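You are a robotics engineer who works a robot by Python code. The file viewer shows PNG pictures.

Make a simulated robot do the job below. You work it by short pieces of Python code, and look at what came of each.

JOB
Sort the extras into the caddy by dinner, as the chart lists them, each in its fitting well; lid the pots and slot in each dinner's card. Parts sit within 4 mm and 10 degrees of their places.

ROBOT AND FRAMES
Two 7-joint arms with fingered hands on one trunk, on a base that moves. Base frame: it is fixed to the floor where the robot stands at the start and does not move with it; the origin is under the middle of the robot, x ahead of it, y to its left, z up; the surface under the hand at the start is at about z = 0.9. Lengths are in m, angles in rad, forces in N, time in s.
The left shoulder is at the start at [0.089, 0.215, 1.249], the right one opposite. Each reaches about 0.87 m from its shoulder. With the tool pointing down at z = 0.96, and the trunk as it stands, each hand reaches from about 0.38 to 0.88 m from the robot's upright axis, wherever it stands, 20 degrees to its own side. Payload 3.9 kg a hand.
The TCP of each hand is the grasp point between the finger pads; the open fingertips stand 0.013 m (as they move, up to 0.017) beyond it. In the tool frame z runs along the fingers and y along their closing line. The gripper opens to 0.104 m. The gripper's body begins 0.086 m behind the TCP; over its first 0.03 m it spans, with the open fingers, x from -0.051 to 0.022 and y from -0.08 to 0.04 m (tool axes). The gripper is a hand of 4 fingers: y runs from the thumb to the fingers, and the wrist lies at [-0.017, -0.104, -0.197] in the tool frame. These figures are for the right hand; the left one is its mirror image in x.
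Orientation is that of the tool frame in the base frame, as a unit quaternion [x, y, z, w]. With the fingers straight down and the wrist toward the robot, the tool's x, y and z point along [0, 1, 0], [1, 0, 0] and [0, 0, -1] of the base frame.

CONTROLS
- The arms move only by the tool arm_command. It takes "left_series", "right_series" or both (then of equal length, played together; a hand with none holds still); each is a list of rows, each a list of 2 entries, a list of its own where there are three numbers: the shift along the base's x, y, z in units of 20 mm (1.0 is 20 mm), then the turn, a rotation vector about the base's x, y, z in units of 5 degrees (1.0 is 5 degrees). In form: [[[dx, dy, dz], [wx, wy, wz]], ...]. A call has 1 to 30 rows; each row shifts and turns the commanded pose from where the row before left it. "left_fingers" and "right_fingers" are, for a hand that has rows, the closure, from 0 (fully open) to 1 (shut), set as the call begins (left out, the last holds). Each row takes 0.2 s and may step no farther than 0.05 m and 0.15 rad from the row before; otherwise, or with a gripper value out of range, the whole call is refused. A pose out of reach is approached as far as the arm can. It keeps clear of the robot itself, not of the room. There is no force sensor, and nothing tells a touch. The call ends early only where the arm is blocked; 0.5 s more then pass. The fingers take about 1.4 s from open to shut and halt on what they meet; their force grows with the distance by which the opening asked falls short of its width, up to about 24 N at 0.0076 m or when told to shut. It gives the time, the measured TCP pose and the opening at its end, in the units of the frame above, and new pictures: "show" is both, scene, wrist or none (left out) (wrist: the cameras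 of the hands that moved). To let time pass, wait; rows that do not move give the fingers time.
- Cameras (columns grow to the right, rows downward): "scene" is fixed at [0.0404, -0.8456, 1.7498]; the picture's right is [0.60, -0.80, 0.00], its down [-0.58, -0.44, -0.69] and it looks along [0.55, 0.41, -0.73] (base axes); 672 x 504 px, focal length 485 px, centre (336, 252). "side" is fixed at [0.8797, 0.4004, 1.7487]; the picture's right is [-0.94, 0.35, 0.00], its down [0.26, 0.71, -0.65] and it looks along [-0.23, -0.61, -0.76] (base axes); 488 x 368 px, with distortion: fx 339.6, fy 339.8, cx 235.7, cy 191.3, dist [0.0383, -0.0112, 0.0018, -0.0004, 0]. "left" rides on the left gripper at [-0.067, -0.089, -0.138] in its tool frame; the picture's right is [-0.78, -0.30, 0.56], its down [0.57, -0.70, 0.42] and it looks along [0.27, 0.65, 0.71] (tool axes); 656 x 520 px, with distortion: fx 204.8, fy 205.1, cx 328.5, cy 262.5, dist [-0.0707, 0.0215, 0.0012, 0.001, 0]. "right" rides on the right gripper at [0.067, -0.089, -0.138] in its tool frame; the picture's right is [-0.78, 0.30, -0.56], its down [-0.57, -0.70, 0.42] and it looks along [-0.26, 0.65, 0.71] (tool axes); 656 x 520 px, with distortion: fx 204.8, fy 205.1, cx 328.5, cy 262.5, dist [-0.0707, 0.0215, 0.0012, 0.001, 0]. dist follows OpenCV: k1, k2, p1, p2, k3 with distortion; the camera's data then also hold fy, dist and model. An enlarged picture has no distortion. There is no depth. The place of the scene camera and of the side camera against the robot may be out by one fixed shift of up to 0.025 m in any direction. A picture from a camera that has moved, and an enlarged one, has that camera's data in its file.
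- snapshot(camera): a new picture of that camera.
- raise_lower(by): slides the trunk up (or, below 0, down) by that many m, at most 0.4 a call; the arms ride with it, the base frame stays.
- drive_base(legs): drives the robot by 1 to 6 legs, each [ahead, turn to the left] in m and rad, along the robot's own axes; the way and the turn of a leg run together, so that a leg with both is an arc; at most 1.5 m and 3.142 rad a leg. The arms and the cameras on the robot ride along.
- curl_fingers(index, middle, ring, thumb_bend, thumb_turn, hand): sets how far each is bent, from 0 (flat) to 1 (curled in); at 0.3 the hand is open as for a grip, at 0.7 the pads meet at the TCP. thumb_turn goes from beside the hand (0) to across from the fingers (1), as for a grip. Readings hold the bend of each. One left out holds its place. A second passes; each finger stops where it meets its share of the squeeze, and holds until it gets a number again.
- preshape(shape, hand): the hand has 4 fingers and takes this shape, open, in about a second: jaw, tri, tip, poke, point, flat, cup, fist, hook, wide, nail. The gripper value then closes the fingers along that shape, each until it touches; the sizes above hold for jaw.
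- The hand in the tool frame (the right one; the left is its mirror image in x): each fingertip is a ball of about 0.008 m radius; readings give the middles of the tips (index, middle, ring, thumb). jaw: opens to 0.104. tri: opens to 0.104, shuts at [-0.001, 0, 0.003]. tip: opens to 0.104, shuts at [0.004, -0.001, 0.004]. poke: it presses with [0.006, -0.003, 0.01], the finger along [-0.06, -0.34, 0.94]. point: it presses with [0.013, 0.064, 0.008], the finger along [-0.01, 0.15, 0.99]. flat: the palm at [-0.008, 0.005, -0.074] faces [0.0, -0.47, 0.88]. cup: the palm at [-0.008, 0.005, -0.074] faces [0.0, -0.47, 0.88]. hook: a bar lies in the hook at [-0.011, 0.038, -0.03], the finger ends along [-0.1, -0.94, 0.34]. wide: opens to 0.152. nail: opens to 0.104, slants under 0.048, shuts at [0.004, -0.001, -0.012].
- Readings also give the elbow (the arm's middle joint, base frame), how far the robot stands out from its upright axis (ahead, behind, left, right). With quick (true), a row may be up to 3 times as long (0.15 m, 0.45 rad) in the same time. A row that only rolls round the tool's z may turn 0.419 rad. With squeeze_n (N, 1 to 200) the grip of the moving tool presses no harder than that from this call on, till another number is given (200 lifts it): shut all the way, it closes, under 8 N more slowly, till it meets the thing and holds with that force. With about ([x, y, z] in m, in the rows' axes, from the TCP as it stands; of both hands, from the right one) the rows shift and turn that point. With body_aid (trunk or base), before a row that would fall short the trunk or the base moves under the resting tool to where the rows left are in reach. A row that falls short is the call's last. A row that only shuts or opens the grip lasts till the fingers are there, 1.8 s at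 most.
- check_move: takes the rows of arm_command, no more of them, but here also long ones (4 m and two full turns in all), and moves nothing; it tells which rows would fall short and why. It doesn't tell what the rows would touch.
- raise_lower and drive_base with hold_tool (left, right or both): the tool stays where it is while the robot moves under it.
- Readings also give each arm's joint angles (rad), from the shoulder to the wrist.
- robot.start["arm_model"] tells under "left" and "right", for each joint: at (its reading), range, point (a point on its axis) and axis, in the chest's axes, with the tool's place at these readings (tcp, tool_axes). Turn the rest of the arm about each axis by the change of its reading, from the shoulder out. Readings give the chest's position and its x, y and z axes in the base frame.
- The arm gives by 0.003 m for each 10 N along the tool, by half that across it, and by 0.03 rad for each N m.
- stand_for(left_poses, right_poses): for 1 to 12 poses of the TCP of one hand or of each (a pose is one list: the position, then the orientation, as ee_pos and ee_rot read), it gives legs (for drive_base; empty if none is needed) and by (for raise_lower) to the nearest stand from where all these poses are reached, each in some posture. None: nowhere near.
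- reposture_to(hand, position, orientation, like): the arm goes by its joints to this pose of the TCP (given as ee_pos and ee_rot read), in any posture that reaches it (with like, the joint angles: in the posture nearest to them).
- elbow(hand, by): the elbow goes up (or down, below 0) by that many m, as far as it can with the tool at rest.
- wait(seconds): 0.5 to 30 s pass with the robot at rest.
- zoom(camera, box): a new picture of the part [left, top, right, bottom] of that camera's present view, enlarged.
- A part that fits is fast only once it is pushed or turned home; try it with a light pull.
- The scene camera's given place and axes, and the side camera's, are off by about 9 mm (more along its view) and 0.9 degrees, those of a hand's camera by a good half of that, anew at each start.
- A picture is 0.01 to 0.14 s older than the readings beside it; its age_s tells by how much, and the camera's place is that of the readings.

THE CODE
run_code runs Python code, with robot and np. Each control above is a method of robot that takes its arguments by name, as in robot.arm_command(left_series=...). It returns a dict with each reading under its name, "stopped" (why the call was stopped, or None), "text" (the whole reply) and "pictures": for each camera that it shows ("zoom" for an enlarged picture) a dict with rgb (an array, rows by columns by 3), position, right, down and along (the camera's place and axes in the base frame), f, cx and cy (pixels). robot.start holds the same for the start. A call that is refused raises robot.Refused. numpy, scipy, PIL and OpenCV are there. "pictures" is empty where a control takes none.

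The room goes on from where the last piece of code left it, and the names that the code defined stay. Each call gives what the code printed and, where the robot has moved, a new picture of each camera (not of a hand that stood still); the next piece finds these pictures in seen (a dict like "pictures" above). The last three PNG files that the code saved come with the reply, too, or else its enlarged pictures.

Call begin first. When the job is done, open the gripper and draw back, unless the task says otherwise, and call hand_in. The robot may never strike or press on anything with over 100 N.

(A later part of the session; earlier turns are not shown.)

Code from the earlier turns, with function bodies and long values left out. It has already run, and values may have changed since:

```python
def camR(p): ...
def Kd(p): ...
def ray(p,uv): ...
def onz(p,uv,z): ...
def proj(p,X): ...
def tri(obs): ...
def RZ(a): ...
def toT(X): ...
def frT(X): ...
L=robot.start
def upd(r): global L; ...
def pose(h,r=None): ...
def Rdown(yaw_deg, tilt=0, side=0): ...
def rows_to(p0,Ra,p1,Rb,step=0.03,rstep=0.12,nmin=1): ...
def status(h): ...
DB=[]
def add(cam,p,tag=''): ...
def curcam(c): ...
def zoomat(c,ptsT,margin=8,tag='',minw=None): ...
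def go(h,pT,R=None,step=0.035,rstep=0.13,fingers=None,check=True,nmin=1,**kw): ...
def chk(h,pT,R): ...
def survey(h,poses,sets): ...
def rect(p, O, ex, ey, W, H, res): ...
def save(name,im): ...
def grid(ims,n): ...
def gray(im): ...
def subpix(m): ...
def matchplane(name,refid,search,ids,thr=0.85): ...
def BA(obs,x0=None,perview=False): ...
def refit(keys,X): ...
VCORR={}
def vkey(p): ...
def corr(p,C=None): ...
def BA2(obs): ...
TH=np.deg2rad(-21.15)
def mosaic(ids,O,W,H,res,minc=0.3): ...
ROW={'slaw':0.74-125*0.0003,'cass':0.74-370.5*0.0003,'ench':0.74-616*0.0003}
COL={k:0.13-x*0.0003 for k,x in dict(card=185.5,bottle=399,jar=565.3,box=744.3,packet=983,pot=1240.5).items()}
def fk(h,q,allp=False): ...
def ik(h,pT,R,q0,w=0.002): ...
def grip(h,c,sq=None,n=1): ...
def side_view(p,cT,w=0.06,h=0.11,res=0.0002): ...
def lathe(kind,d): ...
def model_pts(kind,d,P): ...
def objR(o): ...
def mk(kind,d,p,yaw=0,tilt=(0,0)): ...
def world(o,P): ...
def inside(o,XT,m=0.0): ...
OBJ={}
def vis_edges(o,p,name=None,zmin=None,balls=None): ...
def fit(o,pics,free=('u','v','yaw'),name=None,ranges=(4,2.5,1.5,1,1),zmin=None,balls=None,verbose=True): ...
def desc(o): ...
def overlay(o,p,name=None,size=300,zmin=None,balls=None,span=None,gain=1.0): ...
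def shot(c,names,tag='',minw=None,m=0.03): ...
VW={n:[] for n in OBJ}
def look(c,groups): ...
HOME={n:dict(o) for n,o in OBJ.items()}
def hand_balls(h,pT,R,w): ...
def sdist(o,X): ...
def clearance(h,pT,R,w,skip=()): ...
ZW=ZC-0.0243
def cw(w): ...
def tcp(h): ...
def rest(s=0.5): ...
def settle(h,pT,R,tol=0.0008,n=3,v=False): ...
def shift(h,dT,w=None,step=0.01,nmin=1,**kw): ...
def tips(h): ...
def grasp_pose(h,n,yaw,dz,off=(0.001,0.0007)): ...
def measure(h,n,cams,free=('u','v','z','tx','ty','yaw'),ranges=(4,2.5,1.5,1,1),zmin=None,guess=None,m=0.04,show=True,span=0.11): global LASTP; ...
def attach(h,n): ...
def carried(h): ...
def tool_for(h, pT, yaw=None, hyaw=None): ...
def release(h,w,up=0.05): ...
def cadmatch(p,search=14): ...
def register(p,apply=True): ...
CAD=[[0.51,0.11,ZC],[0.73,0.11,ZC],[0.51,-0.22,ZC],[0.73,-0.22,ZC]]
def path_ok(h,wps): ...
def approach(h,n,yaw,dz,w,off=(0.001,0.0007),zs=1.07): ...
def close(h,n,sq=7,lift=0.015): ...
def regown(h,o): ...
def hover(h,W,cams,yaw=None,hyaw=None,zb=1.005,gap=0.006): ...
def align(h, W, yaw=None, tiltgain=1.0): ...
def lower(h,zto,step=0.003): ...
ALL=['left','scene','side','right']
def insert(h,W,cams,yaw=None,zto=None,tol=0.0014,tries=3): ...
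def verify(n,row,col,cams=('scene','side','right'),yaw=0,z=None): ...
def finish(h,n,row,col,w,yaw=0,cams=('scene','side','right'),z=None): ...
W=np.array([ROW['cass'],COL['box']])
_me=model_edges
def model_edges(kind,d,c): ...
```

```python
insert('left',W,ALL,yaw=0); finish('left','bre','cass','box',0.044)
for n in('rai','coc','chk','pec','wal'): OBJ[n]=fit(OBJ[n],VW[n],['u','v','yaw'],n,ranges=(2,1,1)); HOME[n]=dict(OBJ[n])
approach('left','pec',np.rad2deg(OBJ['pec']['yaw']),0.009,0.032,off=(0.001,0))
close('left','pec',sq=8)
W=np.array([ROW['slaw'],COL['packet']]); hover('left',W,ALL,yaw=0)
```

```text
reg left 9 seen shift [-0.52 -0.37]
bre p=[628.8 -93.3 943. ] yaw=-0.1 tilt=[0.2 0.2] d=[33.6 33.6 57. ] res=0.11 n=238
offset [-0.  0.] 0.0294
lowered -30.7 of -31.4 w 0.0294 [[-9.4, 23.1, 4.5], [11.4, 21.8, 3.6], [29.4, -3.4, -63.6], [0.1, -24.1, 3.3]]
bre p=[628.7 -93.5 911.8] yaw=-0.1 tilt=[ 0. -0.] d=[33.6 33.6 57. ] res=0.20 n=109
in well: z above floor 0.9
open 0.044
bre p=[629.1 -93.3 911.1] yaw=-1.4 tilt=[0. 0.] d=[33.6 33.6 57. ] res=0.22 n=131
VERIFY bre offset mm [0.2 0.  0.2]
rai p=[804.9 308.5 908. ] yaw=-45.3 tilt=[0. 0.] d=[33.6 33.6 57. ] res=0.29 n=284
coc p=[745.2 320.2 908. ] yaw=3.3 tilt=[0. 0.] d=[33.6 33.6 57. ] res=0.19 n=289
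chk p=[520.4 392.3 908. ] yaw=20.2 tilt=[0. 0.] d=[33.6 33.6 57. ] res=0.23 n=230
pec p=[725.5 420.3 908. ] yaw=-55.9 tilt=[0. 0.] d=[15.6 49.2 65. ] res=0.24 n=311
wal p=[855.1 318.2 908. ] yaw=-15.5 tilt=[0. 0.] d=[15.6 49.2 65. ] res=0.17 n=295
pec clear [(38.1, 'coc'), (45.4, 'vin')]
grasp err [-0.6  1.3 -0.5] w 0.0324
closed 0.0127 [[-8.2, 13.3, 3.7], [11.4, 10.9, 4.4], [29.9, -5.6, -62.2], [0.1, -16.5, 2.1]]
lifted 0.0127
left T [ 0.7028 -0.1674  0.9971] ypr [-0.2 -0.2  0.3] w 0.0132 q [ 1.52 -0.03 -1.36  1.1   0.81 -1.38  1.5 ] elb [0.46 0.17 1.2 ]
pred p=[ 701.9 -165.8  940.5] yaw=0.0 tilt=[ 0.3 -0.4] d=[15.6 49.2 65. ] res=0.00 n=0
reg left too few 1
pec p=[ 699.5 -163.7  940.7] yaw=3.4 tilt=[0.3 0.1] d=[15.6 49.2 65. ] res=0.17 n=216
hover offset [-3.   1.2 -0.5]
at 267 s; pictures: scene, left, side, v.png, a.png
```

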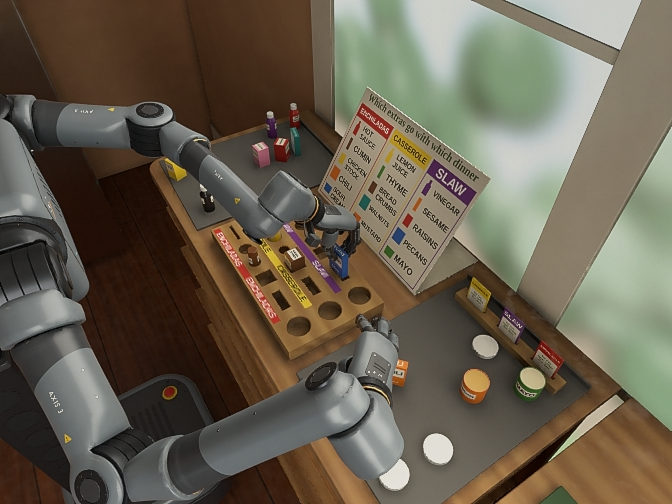

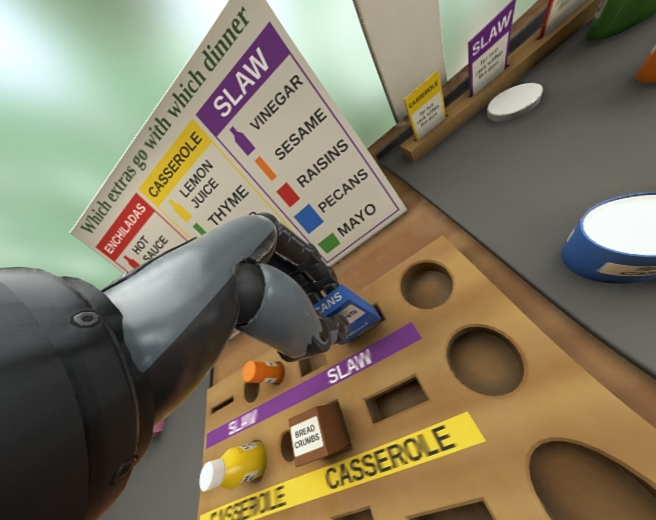

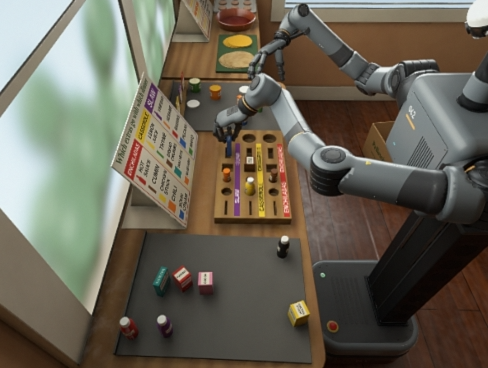

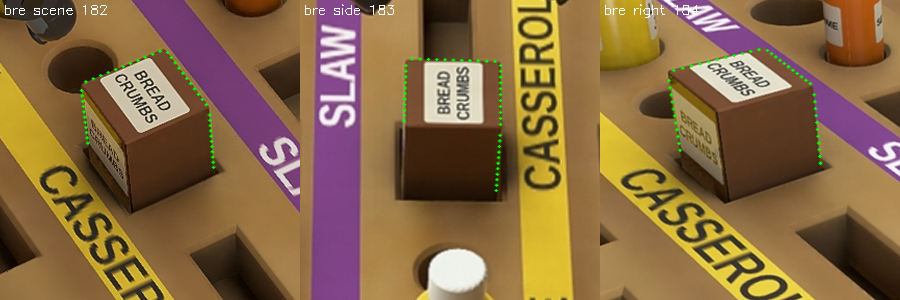

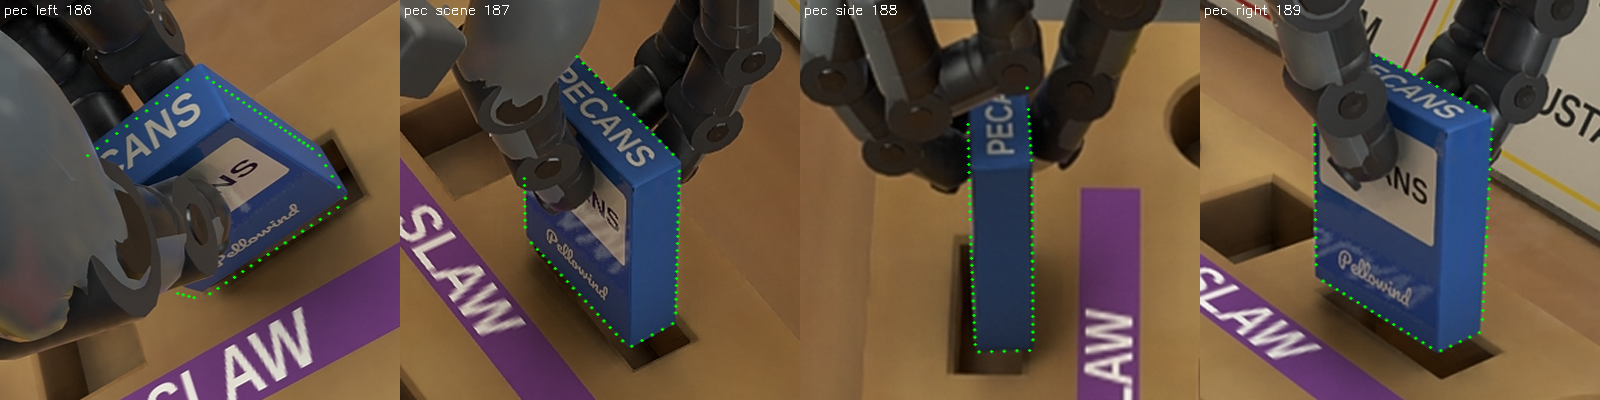

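```python
EXT=['scene','side','right']
OBJ['pec']=measure('left','pec',EXT); attach('left','pec')
def regown(h,o): pass
insert('left',W,EXT,yaw=0); finish('left','pec','slaw','packet',0.03)
approach('left','vin',15,0.004,0.034,off=(0.002,0.0007))
close('left','vin')
W=np.array([ROW['slaw'],COL['bottle']]); hover('left',W,EXT,hyaw=0)
```

```text
pec p=[ 699.6 -163.7  940.8] yaw=3.4 tilt=[0.3 0. ] d=[15.6 49.2 65. ] res=0.16 n=206
pec p=[ 701.8 -165.2  941. ] yaw=0.0 tilt=[-0.1  0.7] d=[15.6 49.2 65. ] res=0.15 n=190
offset [-0.7 -0.3] 0.0132
lowered -28.3 of -29.4 w 0.0132 [[-8.0, 12.2, 2.7], [10.9, 11.6, 2.5], [29.9, -4.1, -63.6], [0.4, -17.1, 3.0]]
pec p=[ 702.7 -165.1  912.6] yaw=0.2 tilt=[-0.  0.] d=[15.6 49.2 65. ] res=0.11 n=91
in well: z above floor 1.6
open 0.0304
pec p=[ 703.2 -164.9  910.8] yaw=-1.1 tilt=[0. 0.] d=[15.6 49.2 65. ] res=0.19 n=143
VERIFY pec offset mm [ 0.7 -0.  -0.1]
vin clear [(19.1, 'hot'), (71.0, 'wal')]
grasp err [-0.5 -1.  -0.9] w 0.0321
closed 0.0098 [[-7.8, 11.4, 4.0], [11.4, 14.0, 3.7], [29.8, -6.3, -62.5], [0.6, -16.4, 2.4]]
lifted 0.0094
left T [0.7046 0.0076 1.0177] ypr [0.1 0.1 0.1] w 0.0094 q [ 1.33  0.56 -1.28  1.77  0.78 -1.46  1.48] elb [0.48 0.35 1.19]
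pred p=[704.9   8.9 940.9] yaw=-14.5 tilt=[ 0.2 -0.1] d=[15.   9.4 80. ] res=0.00 n=0
vin p=[704.1  11.4 940.8] yaw=-14.5 tilt=[ 0.5 -0.6] d=[15.   9.4 80. ] res=0.21 n=160
hover offset [ 1.6  1.1 -0.4]
at 298 s; pictures: scene, left, side, v.png, a.png
```

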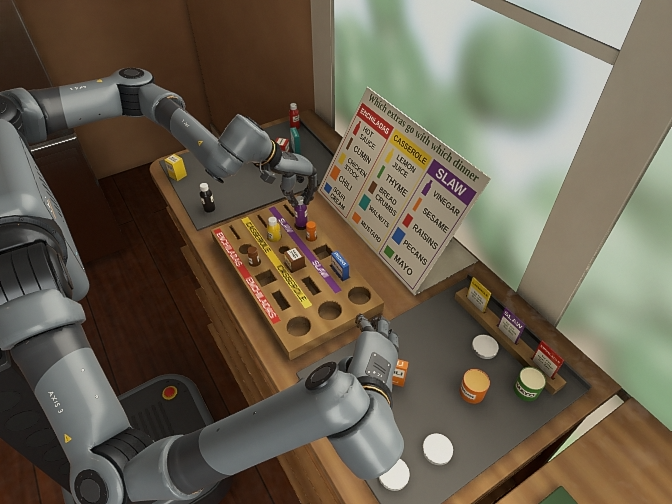

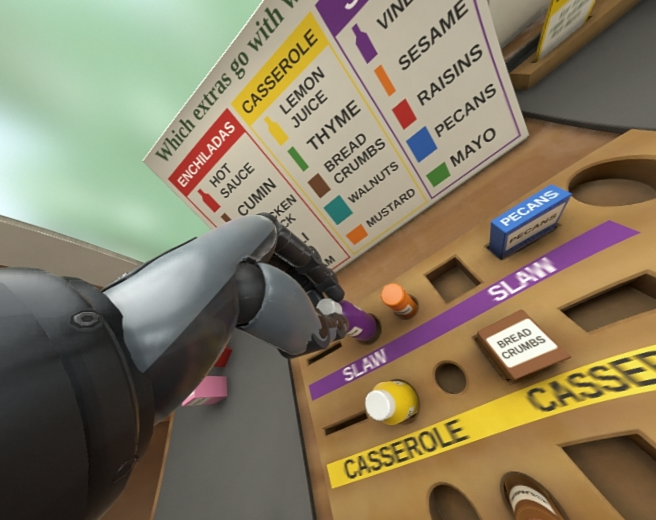

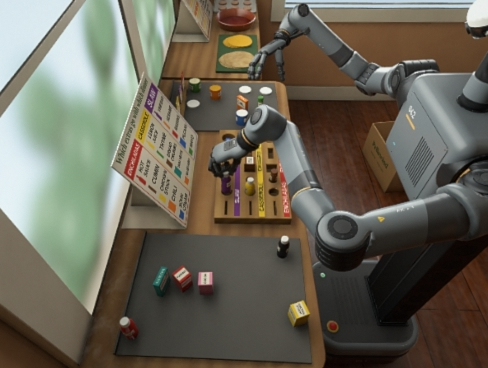

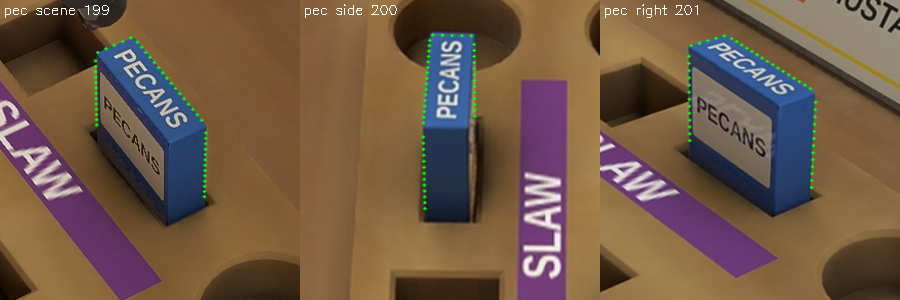

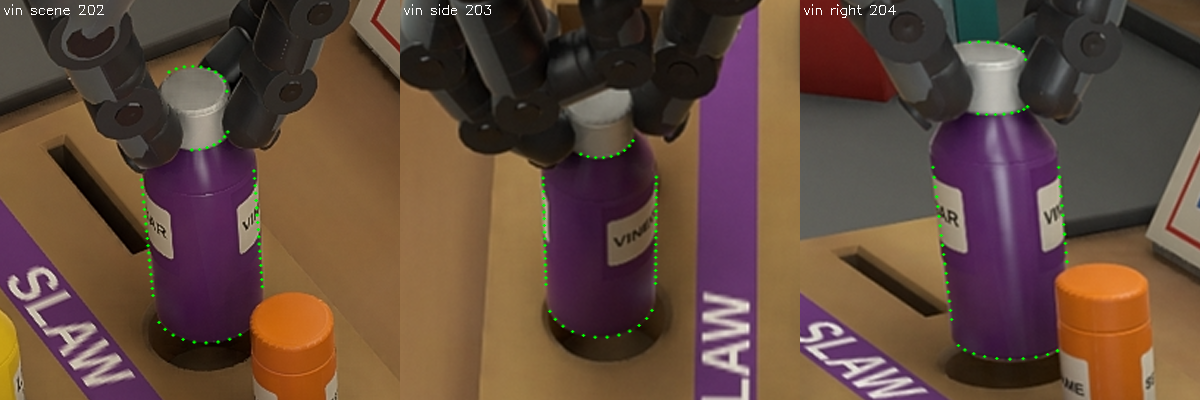

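```python
insert('left',W,EXT); finish('left','vin','slaw','bottle',0.031)
print('wall foot',toT(onz(corr(DB[24]),[[108,217],[17,272],[300,112]],0.905)))
approach('left','hot',15,0.004,0.034,off=(0.002,0.0007)); status('left')
close('left','hot')
W=np.array([ROW['ench'],COL['bottle']]); hover('left',W,EXT,hyaw=0)
```

```text
vin p=[701.6   9.9 941. ] yaw=-14.5 tilt=[-0.   0.4] d=[15.   9.4 80. ] res=0.19 n=159
offset [-0.9 -0.4] 0.0094
lowered -26.3 of -29.4 w 0.0107 [[-7.8, 11.4, 4.0], [11.4, 14.0, 3.7], [29.6, -5.6, -63.2], [-0.4, -14.9, 2.8]]
vin p=[702.1   9.8 912.1] yaw=-14.5 tilt=[ 0.1 -0.1] d=[15.   9.4 80. ] res=0.18 n=86
in well: z above floor 1.2
open 0.0299
vin p=[702.4  10.1 911.2] yaw=0.0 tilt=[0. 0.] d=[15.   9.4 80. ] res=0.17 n=140
VERIFY vin offset mm [-0.1 -0.2  0.2]
wall foot [[1.0134 0.3872 0.905 ]
 [1.0134 0.5082 0.905 ]
 [0.9994 0.1953 0.905 ]]
hot clear [(74.9, 'wal'), (110.5, 'rai')]
grasp err [ 1.  -1.4  1.6] w 0.0332
grasp err [-0.1 -0.7  1. ]
left T [0.9128 0.4307 0.983 ] ypr [15.   0.   0.3] w 0.0332 q [ 1.25  0.72 -1.14  0.72  1.1  -0.91  0.6 ] elb [0.45 0.4  1.2 ]
closed 0.0076 [[-7.8, 9.9, 4.4], [10.0, 12.7, 5.4], [30.0, -6.6, -60.7], [-0.4, -15.7, 2.7]]
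lifted 0.0062
left T [0.5538 0.0086 1.0161] ypr [ 0.1 -0.   0.7] w 0.0078 q [ 1.3   0.63 -1.34  2.26  0.74 -1.74  1.8 ] elb [0.47 0.37 1.19]
pred p=[554.1  10.5 940.9] yaw=-14.9 tilt=[ 0.3 -0.1] d=[15.   9.4 80. ] res=0.00 n=0
hot p=[550.5   7.5 939.4] yaw=-14.9 tilt=[-2.6  0.7] d=[15.   9.4 80. ] res=0.31 n=152
hover offset [-4.7 -2.8 -1.8]
at 329 s; pictures: scene, left, side, v.png, a.png
```

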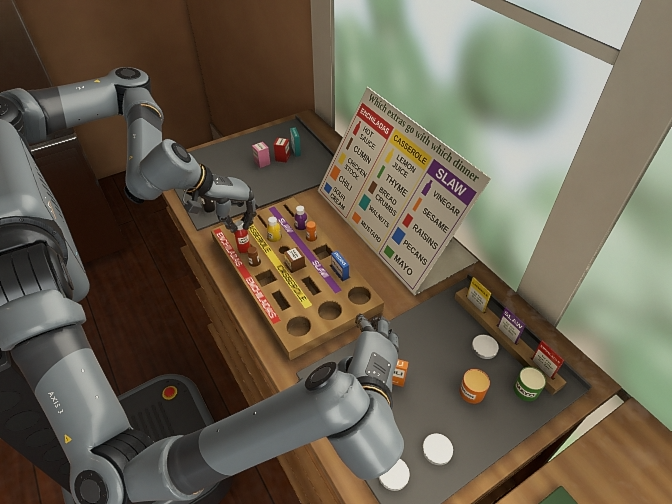

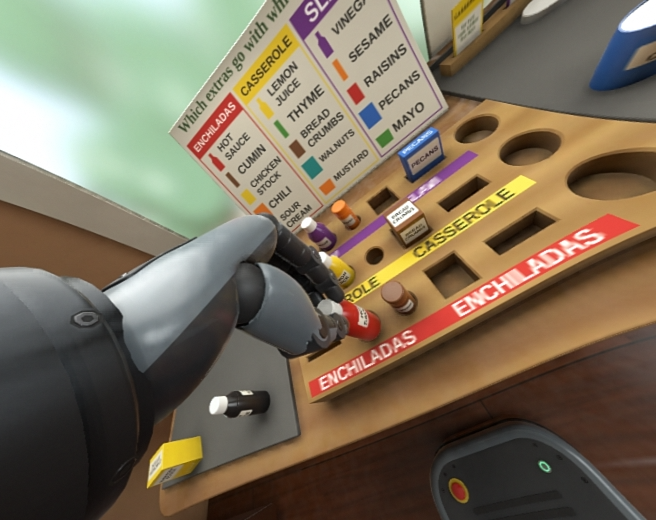

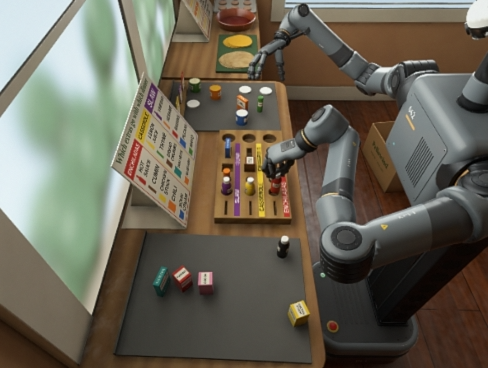

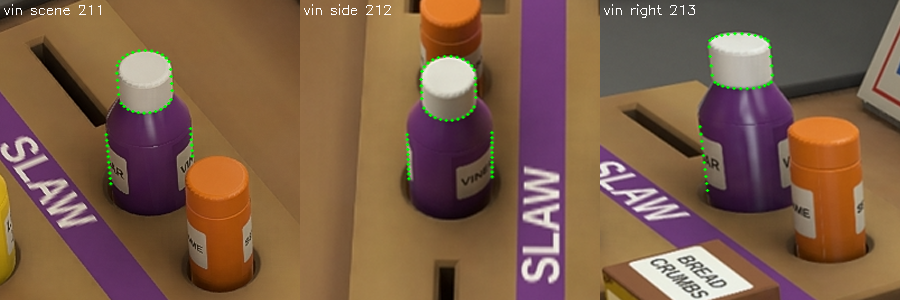

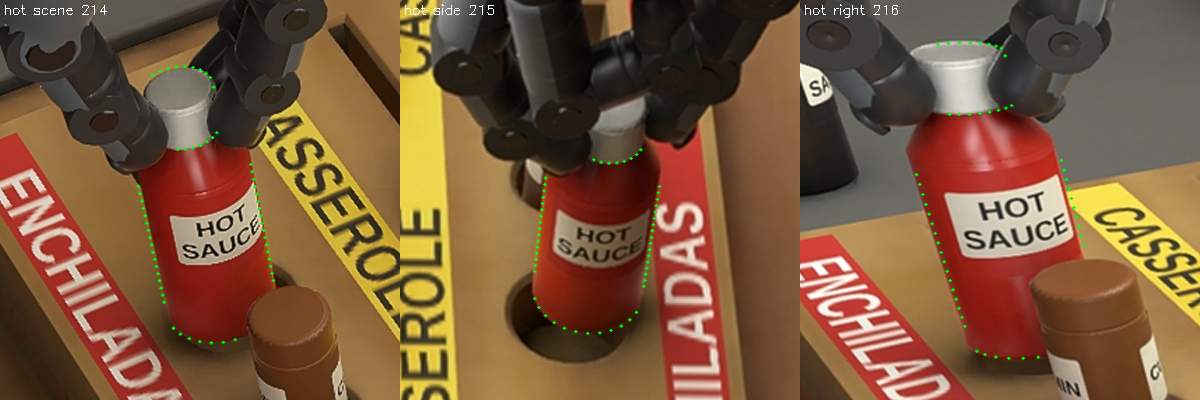

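```python
OBS={'left':'right','right':'left'}
def regown(h,o):
    c=OBS[h]; p=zoomat(c,CAD)
    if vkey(p) not in VCORR: register(p)
regown('left',None); OBJ['hot']=measure('left','hot',EXT); attach('left','hot')
insert('left',W,EXT); finish('left','hot','ench','bottle',0.03)
o=OBJ['wal']
for dz in(0.009,0.006):
    for ox in (-0.004,0.001,0.005):
        gp,gR=grasp_pose('left','wal',-15.5,dz,(ox,0)); print(dz,ox,clearance('left',gp,gR,0.028,['wal']))
```

```text
reg right 30 seen shift [-0.82 -0.25]
hot p=[551.    7.4 939.4] yaw=-14.9 tilt=[-2.7  0.4] d=[15.   9.4 80. ] res=0.19 n=160
hot p=[555.1  10.4 940. ] yaw=-14.9 tilt=[-0.2  0.1] d=[15.   9.4 80. ] res=0.23 n=156
offset [-0.1  0.1] 0.0078
lowered -27.7 of -28.4 w 0.0078 [[-7.8, 9.9, 4.4], [10.0, 12.7, 5.4], [30.4, -3.5, -63.7], [-0.4, -15.7, 2.7]]
hot p=[554.9   9.3 912.8] yaw=-15.1 tilt=[-0.  0.] d=[15.   9.4 80. ] res=0.21 n=85
in well: z above floor 1.9
open 0.0313
hot p=[554.7  10.3 911. ] yaw=0.0 tilt=[0. 0.] d=[15.   9.4 80. ] res=0.16 n=141
VERIFY hot offset mm [-0.5 -0.   0.1]
0.009 -0.004 [(7.5, 'rai'), (55.6, 'coc')]
0.009 0.001 [(3.6, 'rai'), (54.1, 'coc')]
0.009 0.005 [(0.2, 'rai'), (52.8, 'coc')]
0.006 -0.004 [(8.5, 'rai'), (56.3, 'coc')]
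0.006 0.001 [(4.4, 'rai'), (54.8, 'coc')]
0.006 0.005 [(1.2, 'rai'), (53.5, 'coc')]
at 339 s; pictures: scene, left, side, a.png, v.png
```

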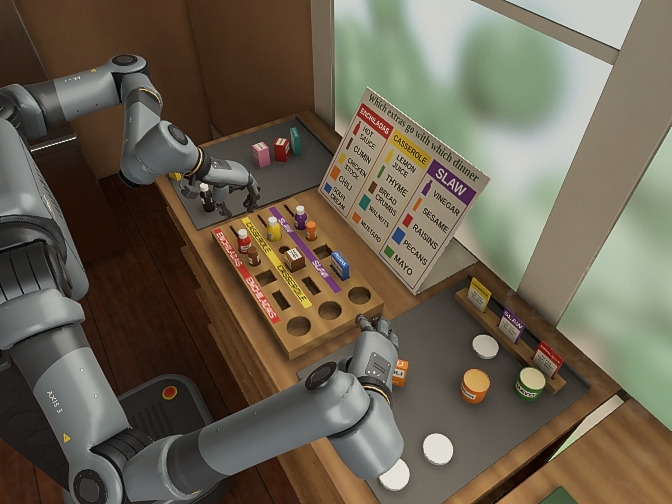

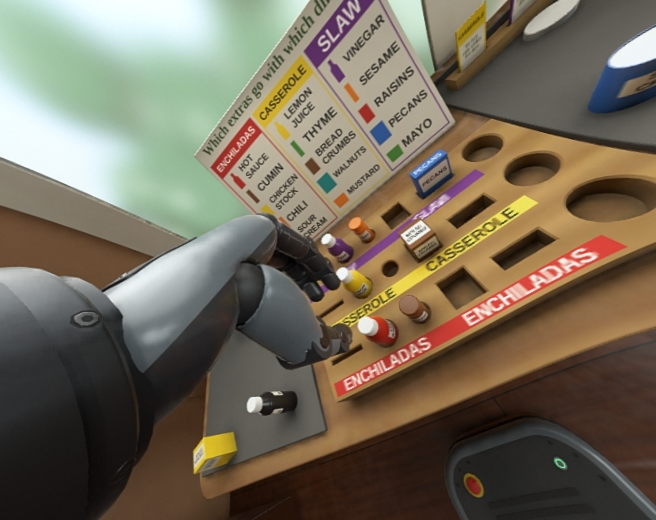

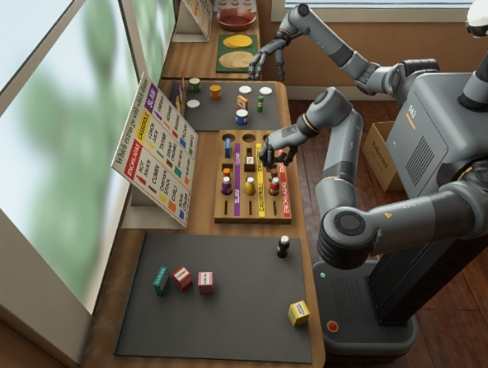

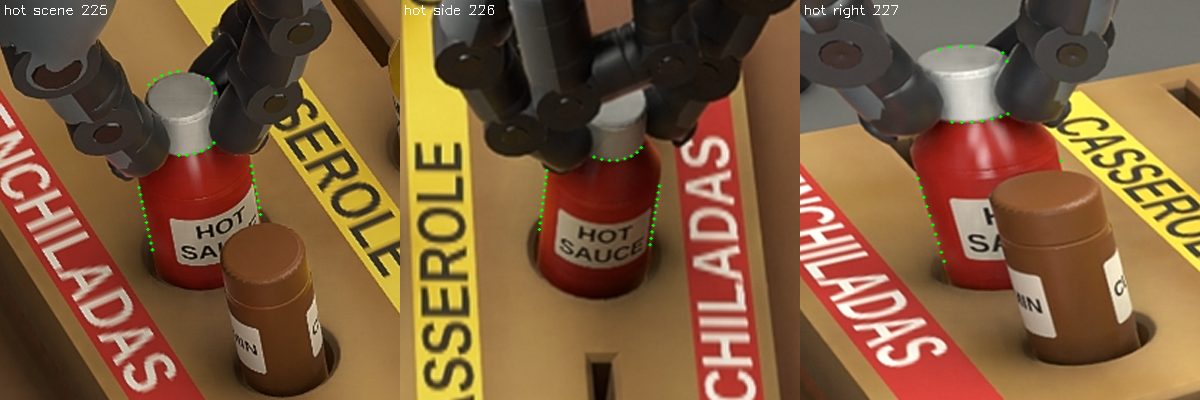

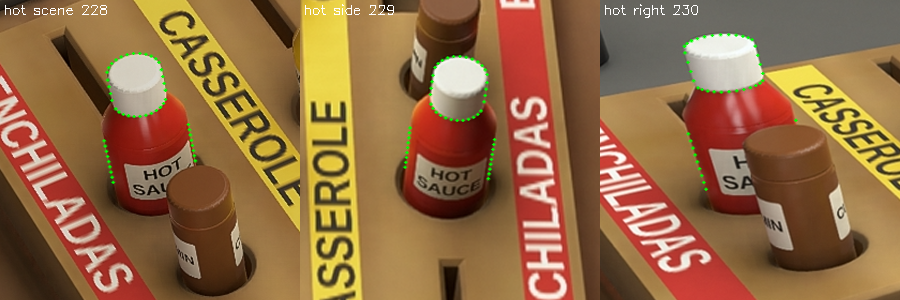

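```python
approach('left','wal',-15.5,0.008,0.029,off=(-0.003,0))
close('left','wal',sq=8)
W=np.array([ROW['cass'],COL['packet']]); hover('left',W,EXT,yaw=0)
for y in(-45.3,44.7):
    for ox in (-0.004,0.001,0.005):
        gp,gR=grasp_pose('left','rai',y,0.009,(ox,0)); print(y,ox,clearance('left',gp,gR,0.046,['rai']))
```

```text
wal clear [(7.0, 'rai'), (55.1, 'coc')]
grasp err [-1.8 -0.2  0.9] w 0.0304
closed 0.0116 [[-8.8, 11.9, 3.9], [11.2, 11.2, 3.6], [30.1, -6.4, -61.5], [0.1, -16.2, 2.8]]
lifted 0.0116
left T [ 0.6289 -0.1621  0.9975] ypr [-0.5  0.2  0.3] w 0.011 q [ 1.51  0.08 -1.4   1.46  0.82 -1.51  1.7 ] elb [0.47 0.2  1.2 ]
pred p=[ 627.  -165.4  941.3] yaw=-0.2 tilt=[0.3 0.2] d=[15.6 49.2 65. ] res=0.00 n=0
wal p=[ 626.1 -162.3  940.4] yaw=1.9 tilt=[-0.4  0.5] d=[15.6 49.2 65. ] res=0.10 n=190
hover offset [-2.8  2.6 -0.8]
-45.3 -0.004 [(9.1, 'coc'), (228.4, 'chk')]
-45.3 0.001 [(5.6, 'coc'), (225.6, 'chk')]
-45.3 0.005 [(2.8, 'coc'), (223.5, 'chk')]
44.7 -0.004 [(13.6, 'coc'), (213.5, 'soy')]
44.7 0.001 [(18.5, 'coc'), (216.0, 'soy')]
44.7 0.005 [(22.5, 'coc'), (218.1, 'soy')]
at 361 s; pictures: scene, left, side, a.png
```

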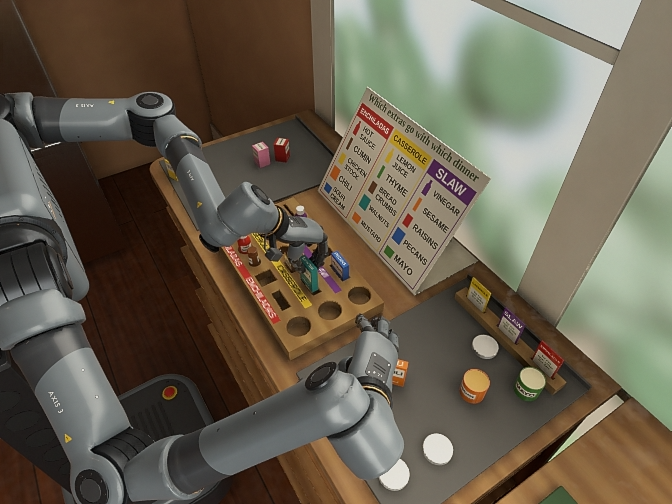

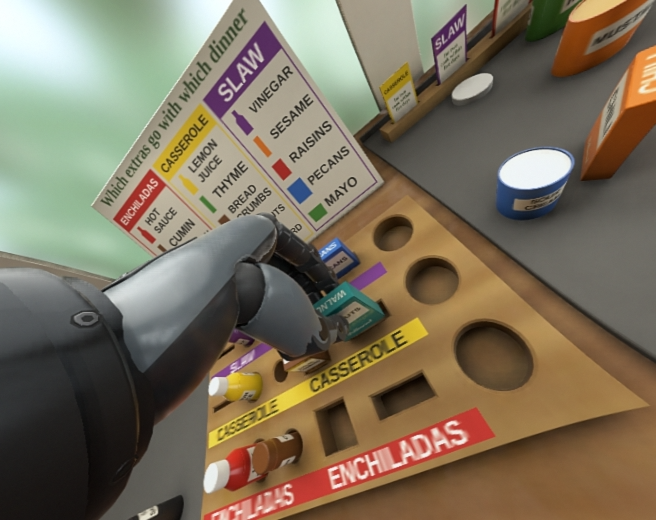

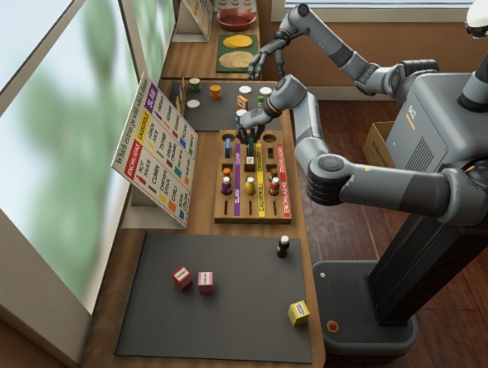

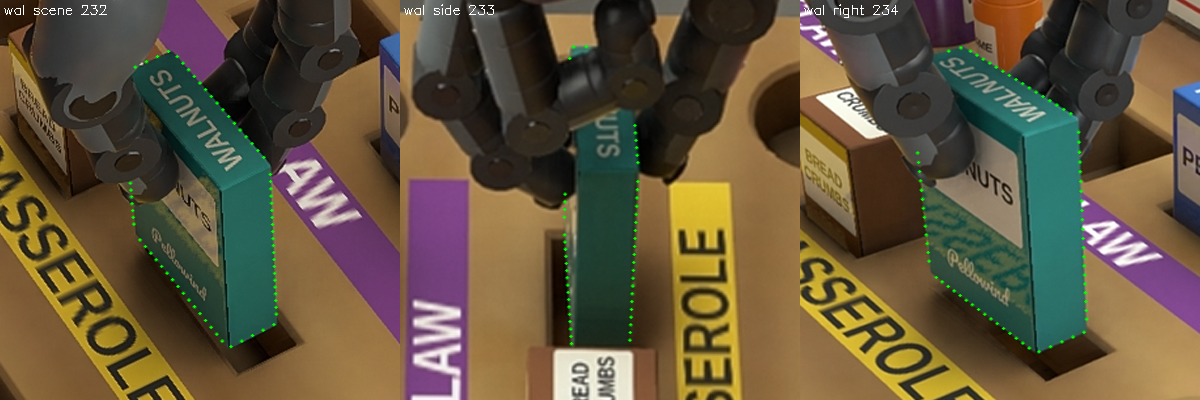

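```python
insert('left',W,EXT,yaw=0); finish('left','wal','cass','packet',0.028)
approach('left','rai',-45.3,0.009,0.046,off=(0.0,-0.0005))
close('left','rai',sq=8)
W=np.array([ROW['slaw'],COL['box']]); hover('left',W,EXT,yaw=0)
print(clearance('left',tcp('left')-[0,0,0.03],pose('left')[1],0.043,['rai']))
```

```text
wal p=[ 628.9 -165.1  940.3] yaw=0.1 tilt=[-0.5 -0. ] d=[15.6 49.2 65. ] res=0.11 n=191
offset [ 0.  -0.2] 0.011
lowered -28.8 of -28.6 w 0.012 [[-8.8, 11.9, 3.9], [11.2, 11.2, 3.6], [30.7, -4.0, -63.5], [0.9, -16.5, 3.0]]
wal p=[ 628.9 -165.2  912. ] yaw=0.4 tilt=[0. 0.] d=[15.6 49.2 65. ] res=0.16 n=92
in well: z above floor 1.1
open 0.0289
wal p=[ 627.9 -165.6  911.5] yaw=0.4 tilt=[0. 0.] d=[15.6 49.2 65. ] res=0.08 n=129
VERIFY wal offset mm [-0.9 -0.7  0.6]
rai clear [(6.6, 'coc'), (226.6, 'chk')]
grasp err [-0.9 -1.1 -1.2] w 0.0443
closed 0.0273 [[-9.3, 21.0, 4.3], [10.6, 21.3, 4.2], [30.0, -5.7, -62.0], [0.3, -25.1, 2.6]]
lifted 0.0272
left T [ 0.7056 -0.0939  0.9906] ypr [ 0.4  0.  -0.4] w 0.0277 q [ 1.43  0.24 -1.37  1.44  0.78 -1.4   1.55] elb [0.48 0.25 1.19]
pred p=[705.3 -95.3 941.1] yaw=0.2 tilt=[-0.2 -0. ] d=[33.6 33.6 57. ] res=0.00 n=0
rai p=[702.  -95.2 942. ] yaw=1.2 tilt=[-2.8  0.1] d=[33.6 33.6 57. ] res=0.13 n=174
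hover offset [-0.5 -1.9  0.7]
[(11.9, 'bre'), (17.2, 'ses')]
at 390 s; pictures: scene, left, side, v.png, a.png
```

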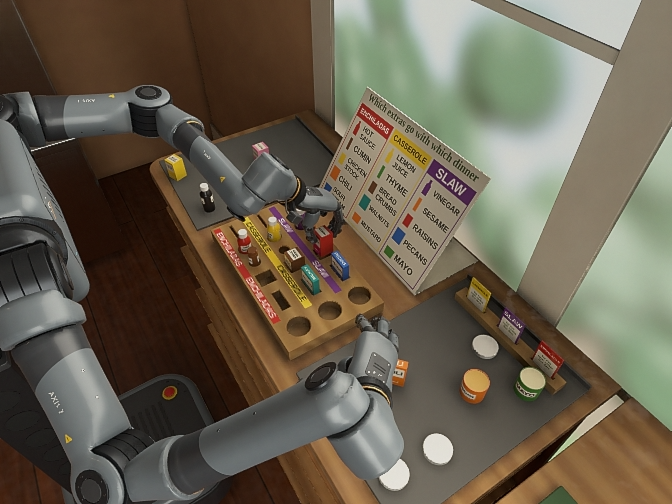

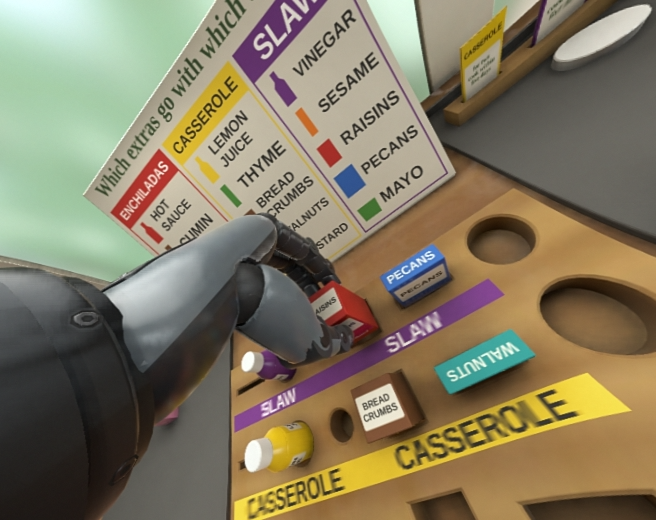

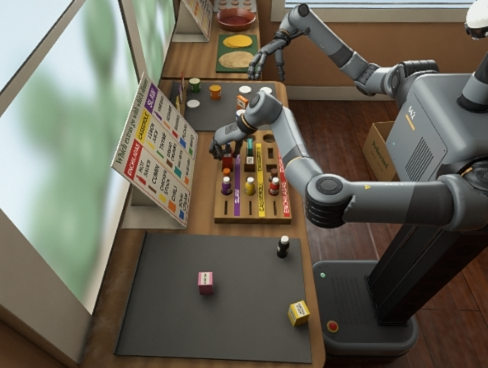

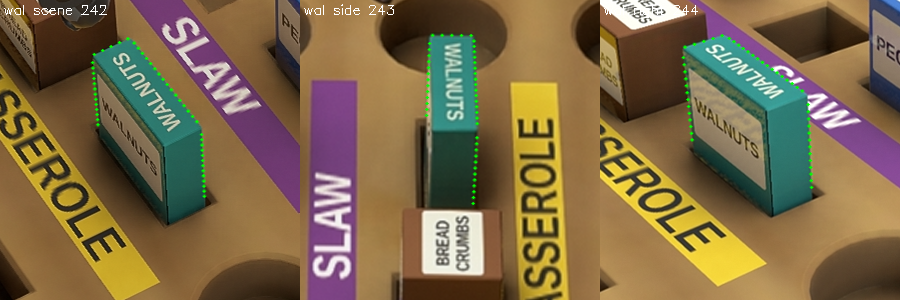

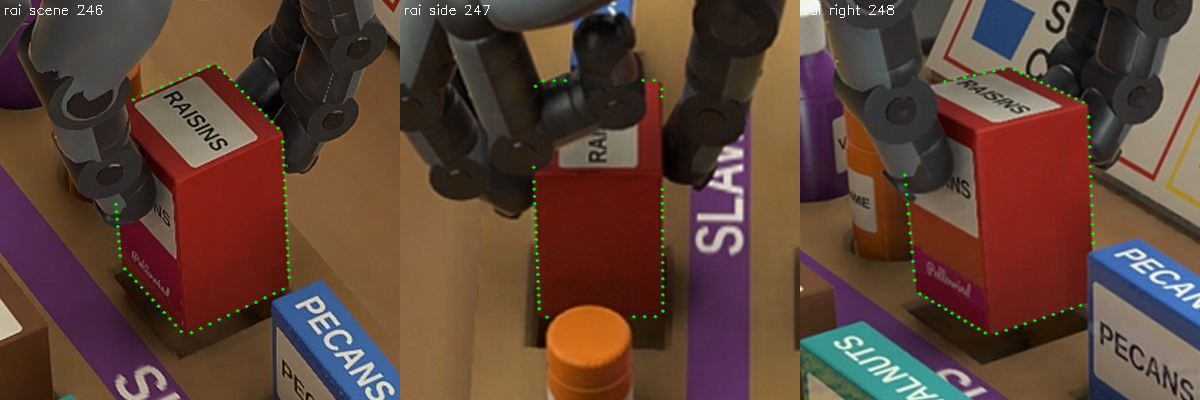

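```python
insert('left',W,EXT,yaw=0); finish('left','rai','slaw','box',0.044)
go('left',[0.68,0.1,1.09],Rdown(0))
r=upd(robot.drive_base(legs=[[-0.08,0]])); print(r['stopped'],toT([*r['robot x, y, heading'][:2],0]),r['robot x, y, heading']); status('left');status('right')
approach('left','chk',20.2,0.009,0.048,off=(0.001,-0.0005)); status('left')
p=shot('left',['chk']); o=fit(OBJ['chk'],[p],('u','v','yaw'),'chk',balls=hand_balls('left',tcp('left'),pose('left')[1],L['left_width']))
save('a.png',grid([overlay(OBJ['chk'],q,'chk',size=400,span=0.13) for q in(p,shot('scene',['chk'],m=0.05))],2))
```

```text
rai p=[701.8 -93.9 941. ] yaw=0.8 tilt=[-0.   0.2] d=[33.6 33.6 57. ] res=0.15 n=177
offset [-0.7 -0.6] 0.0277
lowered -28.4 of -29.4 w 0.028 [[-9.3, 21.0, 4.3], [11.1, 20.3, 4.8], [29.5, -4.6, -63.3], [0.3, -25.1, 2.6]]
rai p=[702.9 -93.  912.9] yaw=-0.6 tilt=[ 0.3 -0. ] d=[33.6 33.6 57. ] res=0.12 n=71
in well: z above floor 2.0
open 0.0427
rai p=[703.2 -92.5 911.1] yaw=-0.6 tilt=[0. 0.] d=[33.6 33.6 57. ] res=0.15 n=122
VERIFY rai offset mm [0.7 0.8 0.1]
None [0.03   0.0589 0.    ] [0.0492, 0.0441, -0.35]
left T [0.6015 0.1014 1.0905] ypr [-0.   0.4 -0.3] w 0.0431 q [ 1.34  0.91 -1.13  2.06  0.96 -1.5   1.4 ] elb [0.36 0.44 1.23]
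right T [ 0.4806 -0.4162  1.0696] ypr [ 24.3 -16.7  31.5] w 0.1033 q [-0.06  0.96  0.74  1.64  1.9  -1.64 -0.34] elb [ 0.12 -0.41  1.07]
chk clear [(141.3, 'soy'), (158.6, 'coc')]
grasp err [ 1.6  1.3 -2.3] w 0.0468
grasp err [ 1.2 -0.7  0.7]
left T [0.52   0.3922 0.9553] ypr [19.9  0.2  0.4] w 0.0468 q [ 0.65  1.73 -1.08  2.37  0.66 -1.02  1.57] elb [0.15 0.57 1.26]
chk p=[520.9 393.  908. ] yaw=20.1 tilt=[0. 0.] d=[33.6 33.6 57. ] res=0.06 n=50
at 412 s; pictures: scene, right, left, side, v.png, a.png
```

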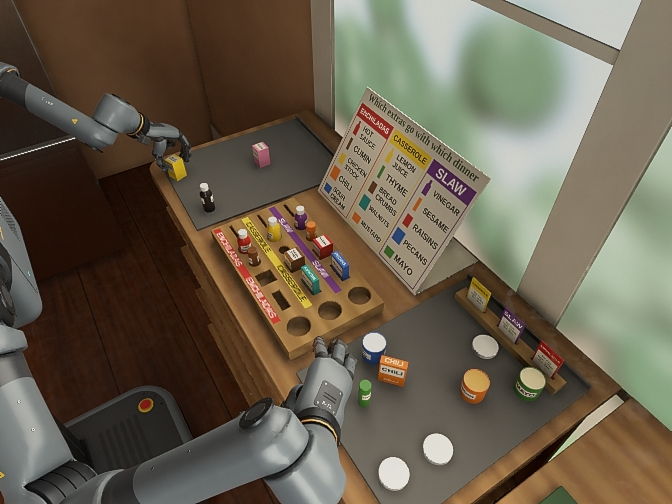

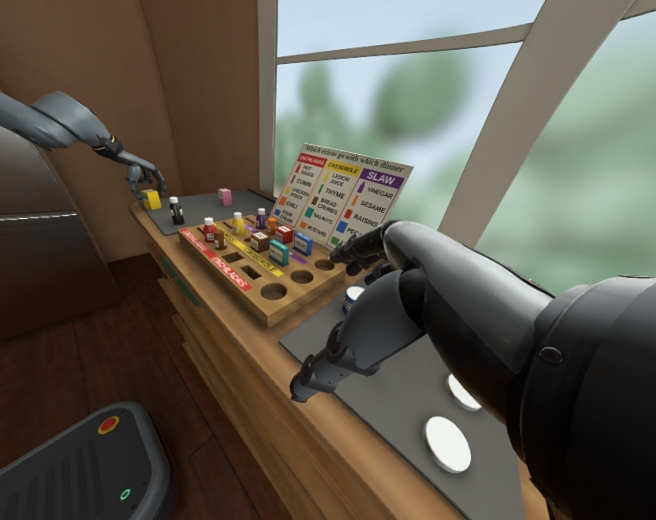

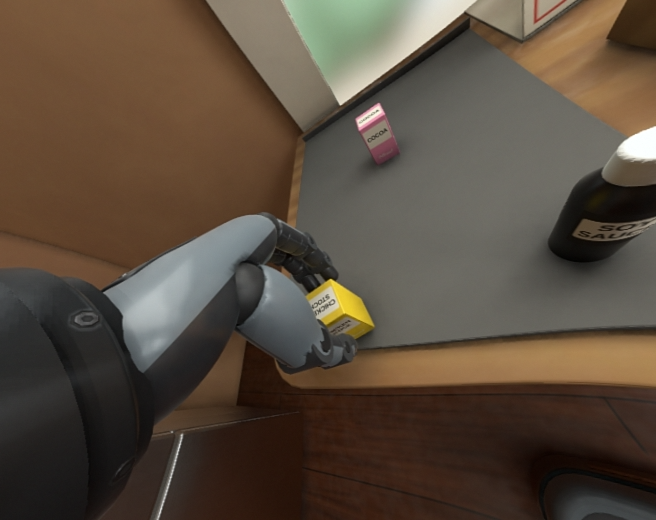

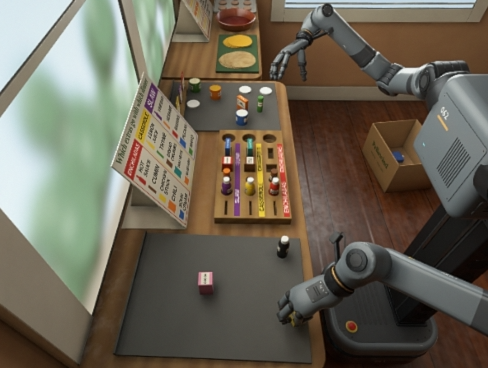

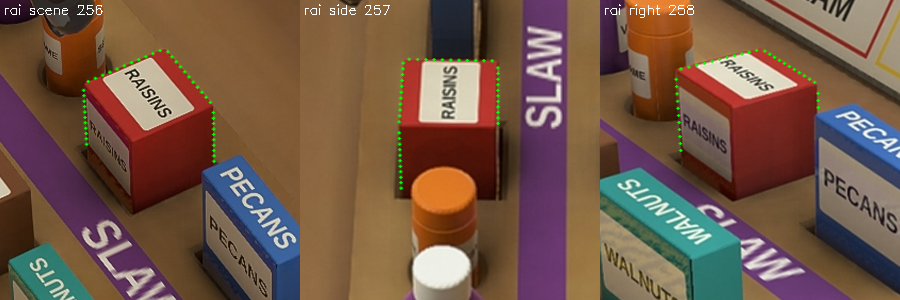

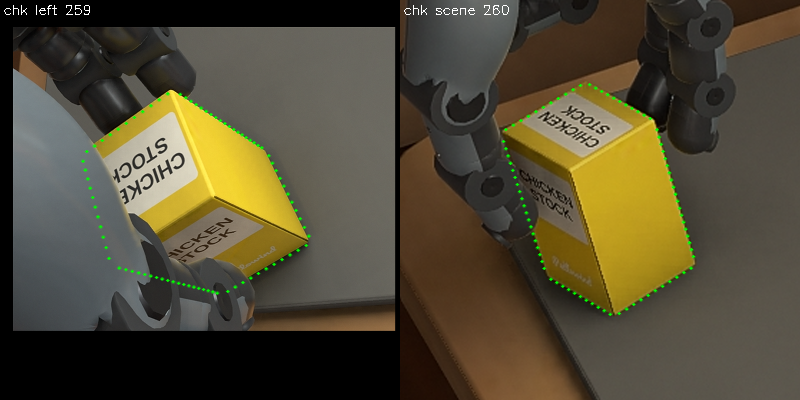

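```python
close('left','chk',sq=8)
W=np.array([ROW['ench'],COL['box']]); hover('left',W,EXT,yaw=0,zb=1.012)
print(clearance('left',tcp('left')-[0,0,0.03],pose('left')[1],0.043,['chk']))
```

```text
closed 0.0268 [[-8.8, 21.4, 4.7], [10.5, 21.6, 3.8], [30.0, -5.5, -63.5], [-0.2, -23.7, 2.9]]
lifted 0.0268
left T [ 0.555  -0.0916  0.9876] ypr [-0.3  0.3  0.6] w 0.0267 q [ 1.39  0.29 -1.38  1.7   0.74 -1.55  1.68] elb [0.4  0.27 1.18]
pred p=[555.4 -91.5 940.3] yaw=-0.1 tilt=[0.2 0. ] d=[33.6 33.6 57. ] res=0.00 n=0
reg right 19 seen shift [-0.38 -3.43]
chk p=[553.7 -89.8 940.1] yaw=-1.4 tilt=[ 0.4 -0.1] d=[33.6 33.6 57. ] res=0.13 n=178
hover offset [-1.5  3.5 -1.1]
[(5.3, 'bre'), (13.8, 'cum')]
at 424 s; pictures: scene, left, side, a.png
```

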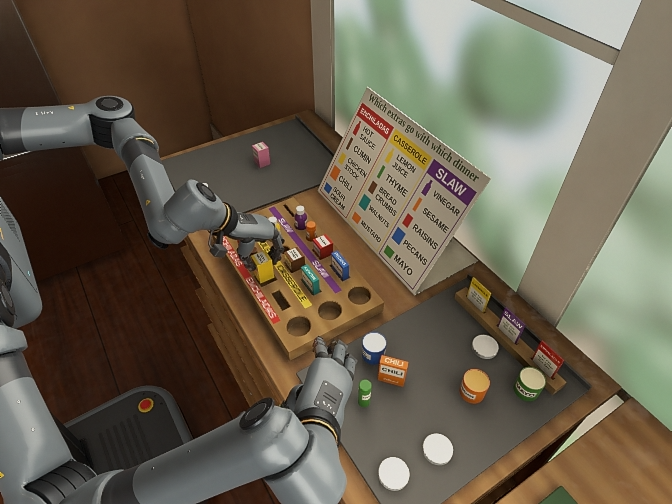

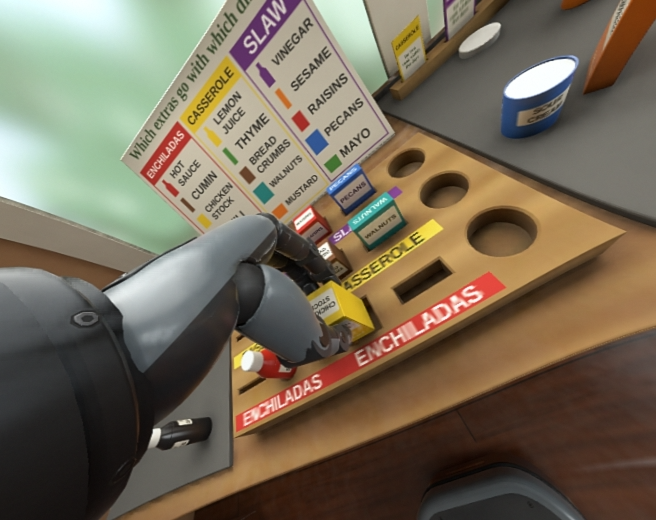

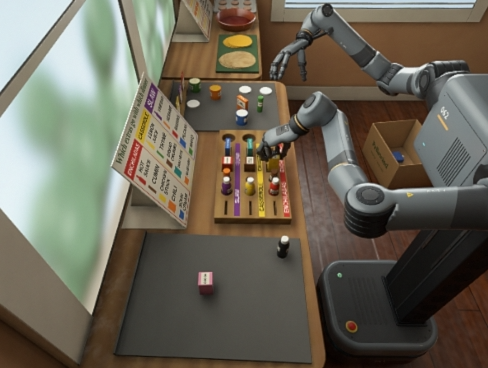

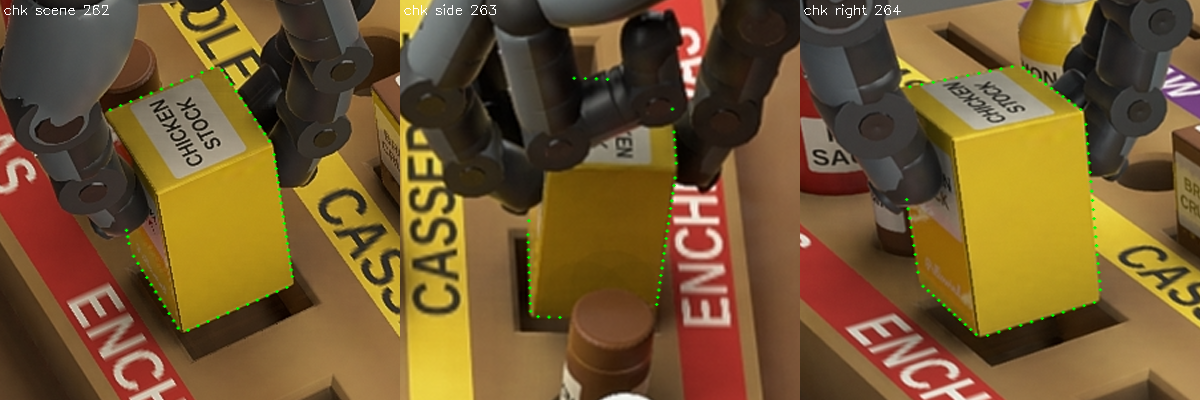

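```python
insert('left',W,EXT,yaw=0); finish('left','chk','ench','box',0.042)
go('left',tcp('left')+[0,0,0.07]); go('left',[0.5,0.33,1.13],Rdown(0)); go('right',[0.48,-0.42,1.13],Rdown(10))
def base(): x=L['robot x, y, heading']; return toT([x[0],x[1],0])[:2],x[2]-TH
def drive_to(u,v,hd=0.0):
    b,a=base(); d=np.array([u,v])-b; an=np.arctan2(d[1],d[0]); s=np.linalg.norm(d)
    if abs(an-a)>np.pi/2+0.3: an=an-np.sign(an-a)*np.pi; s=-s
    r=upd(robot.drive_base(legs=[[0,float(an-a)],[float(s),0],[0,float(hd-an)]])); print(r['stopped'],base())
drive_to(0.11,-0.2); status('left'); status('right')
```

```text
chk p=[555.  -93.2 940.4] yaw=-0.5 tilt=[-0.2  0.4] d=[33.6 33.6 57. ] res=0.12 n=178
offset [-0.2  0.1] 0.0267
lowered -28.4 of -28.8 w 0.0272 [[-8.8, 21.4, 4.7], [10.8, 21.9, 3.7], [30.1, -5.4, -64.9], [1.2, -24.2, 3.2]]
chk p=[556.4 -93.3 911.4] yaw=0.6 tilt=[0. 0.] d=[33.6 33.6 57. ] res=0.12 n=80
in well: z above floor 0.5
open 0.0409
chk p=[556.4 -93.6 911. ] yaw=-0.4 tilt=[0. 0.] d=[33.6 33.6 57. ] res=0.11 n=120
VERIFY chk offset mm [ 1.2 -0.3  0.1]
None (array([ 0.107 , -0.1991]), np.float64(-0.02486286320319936))
left T [0.5879 0.0513 1.1303] ypr [-2.7  0.1 -0.1] w 0.0409 q [ 0.7   2.   -0.48  2.51  1.45 -1.    1.05] elb [0.21 0.28 1.34]
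right T [ 0.531  -0.6988  1.1312] ypr [ 7.3 -0.1  0.2] w 0.1033 q [-0.25  1.19  0.77  2.09  1.43 -1.54  0.06] elb [ 0.14 -0.7   1.13]
at 448 s; pictures: scene, right, left, side, a.png, v.png
```

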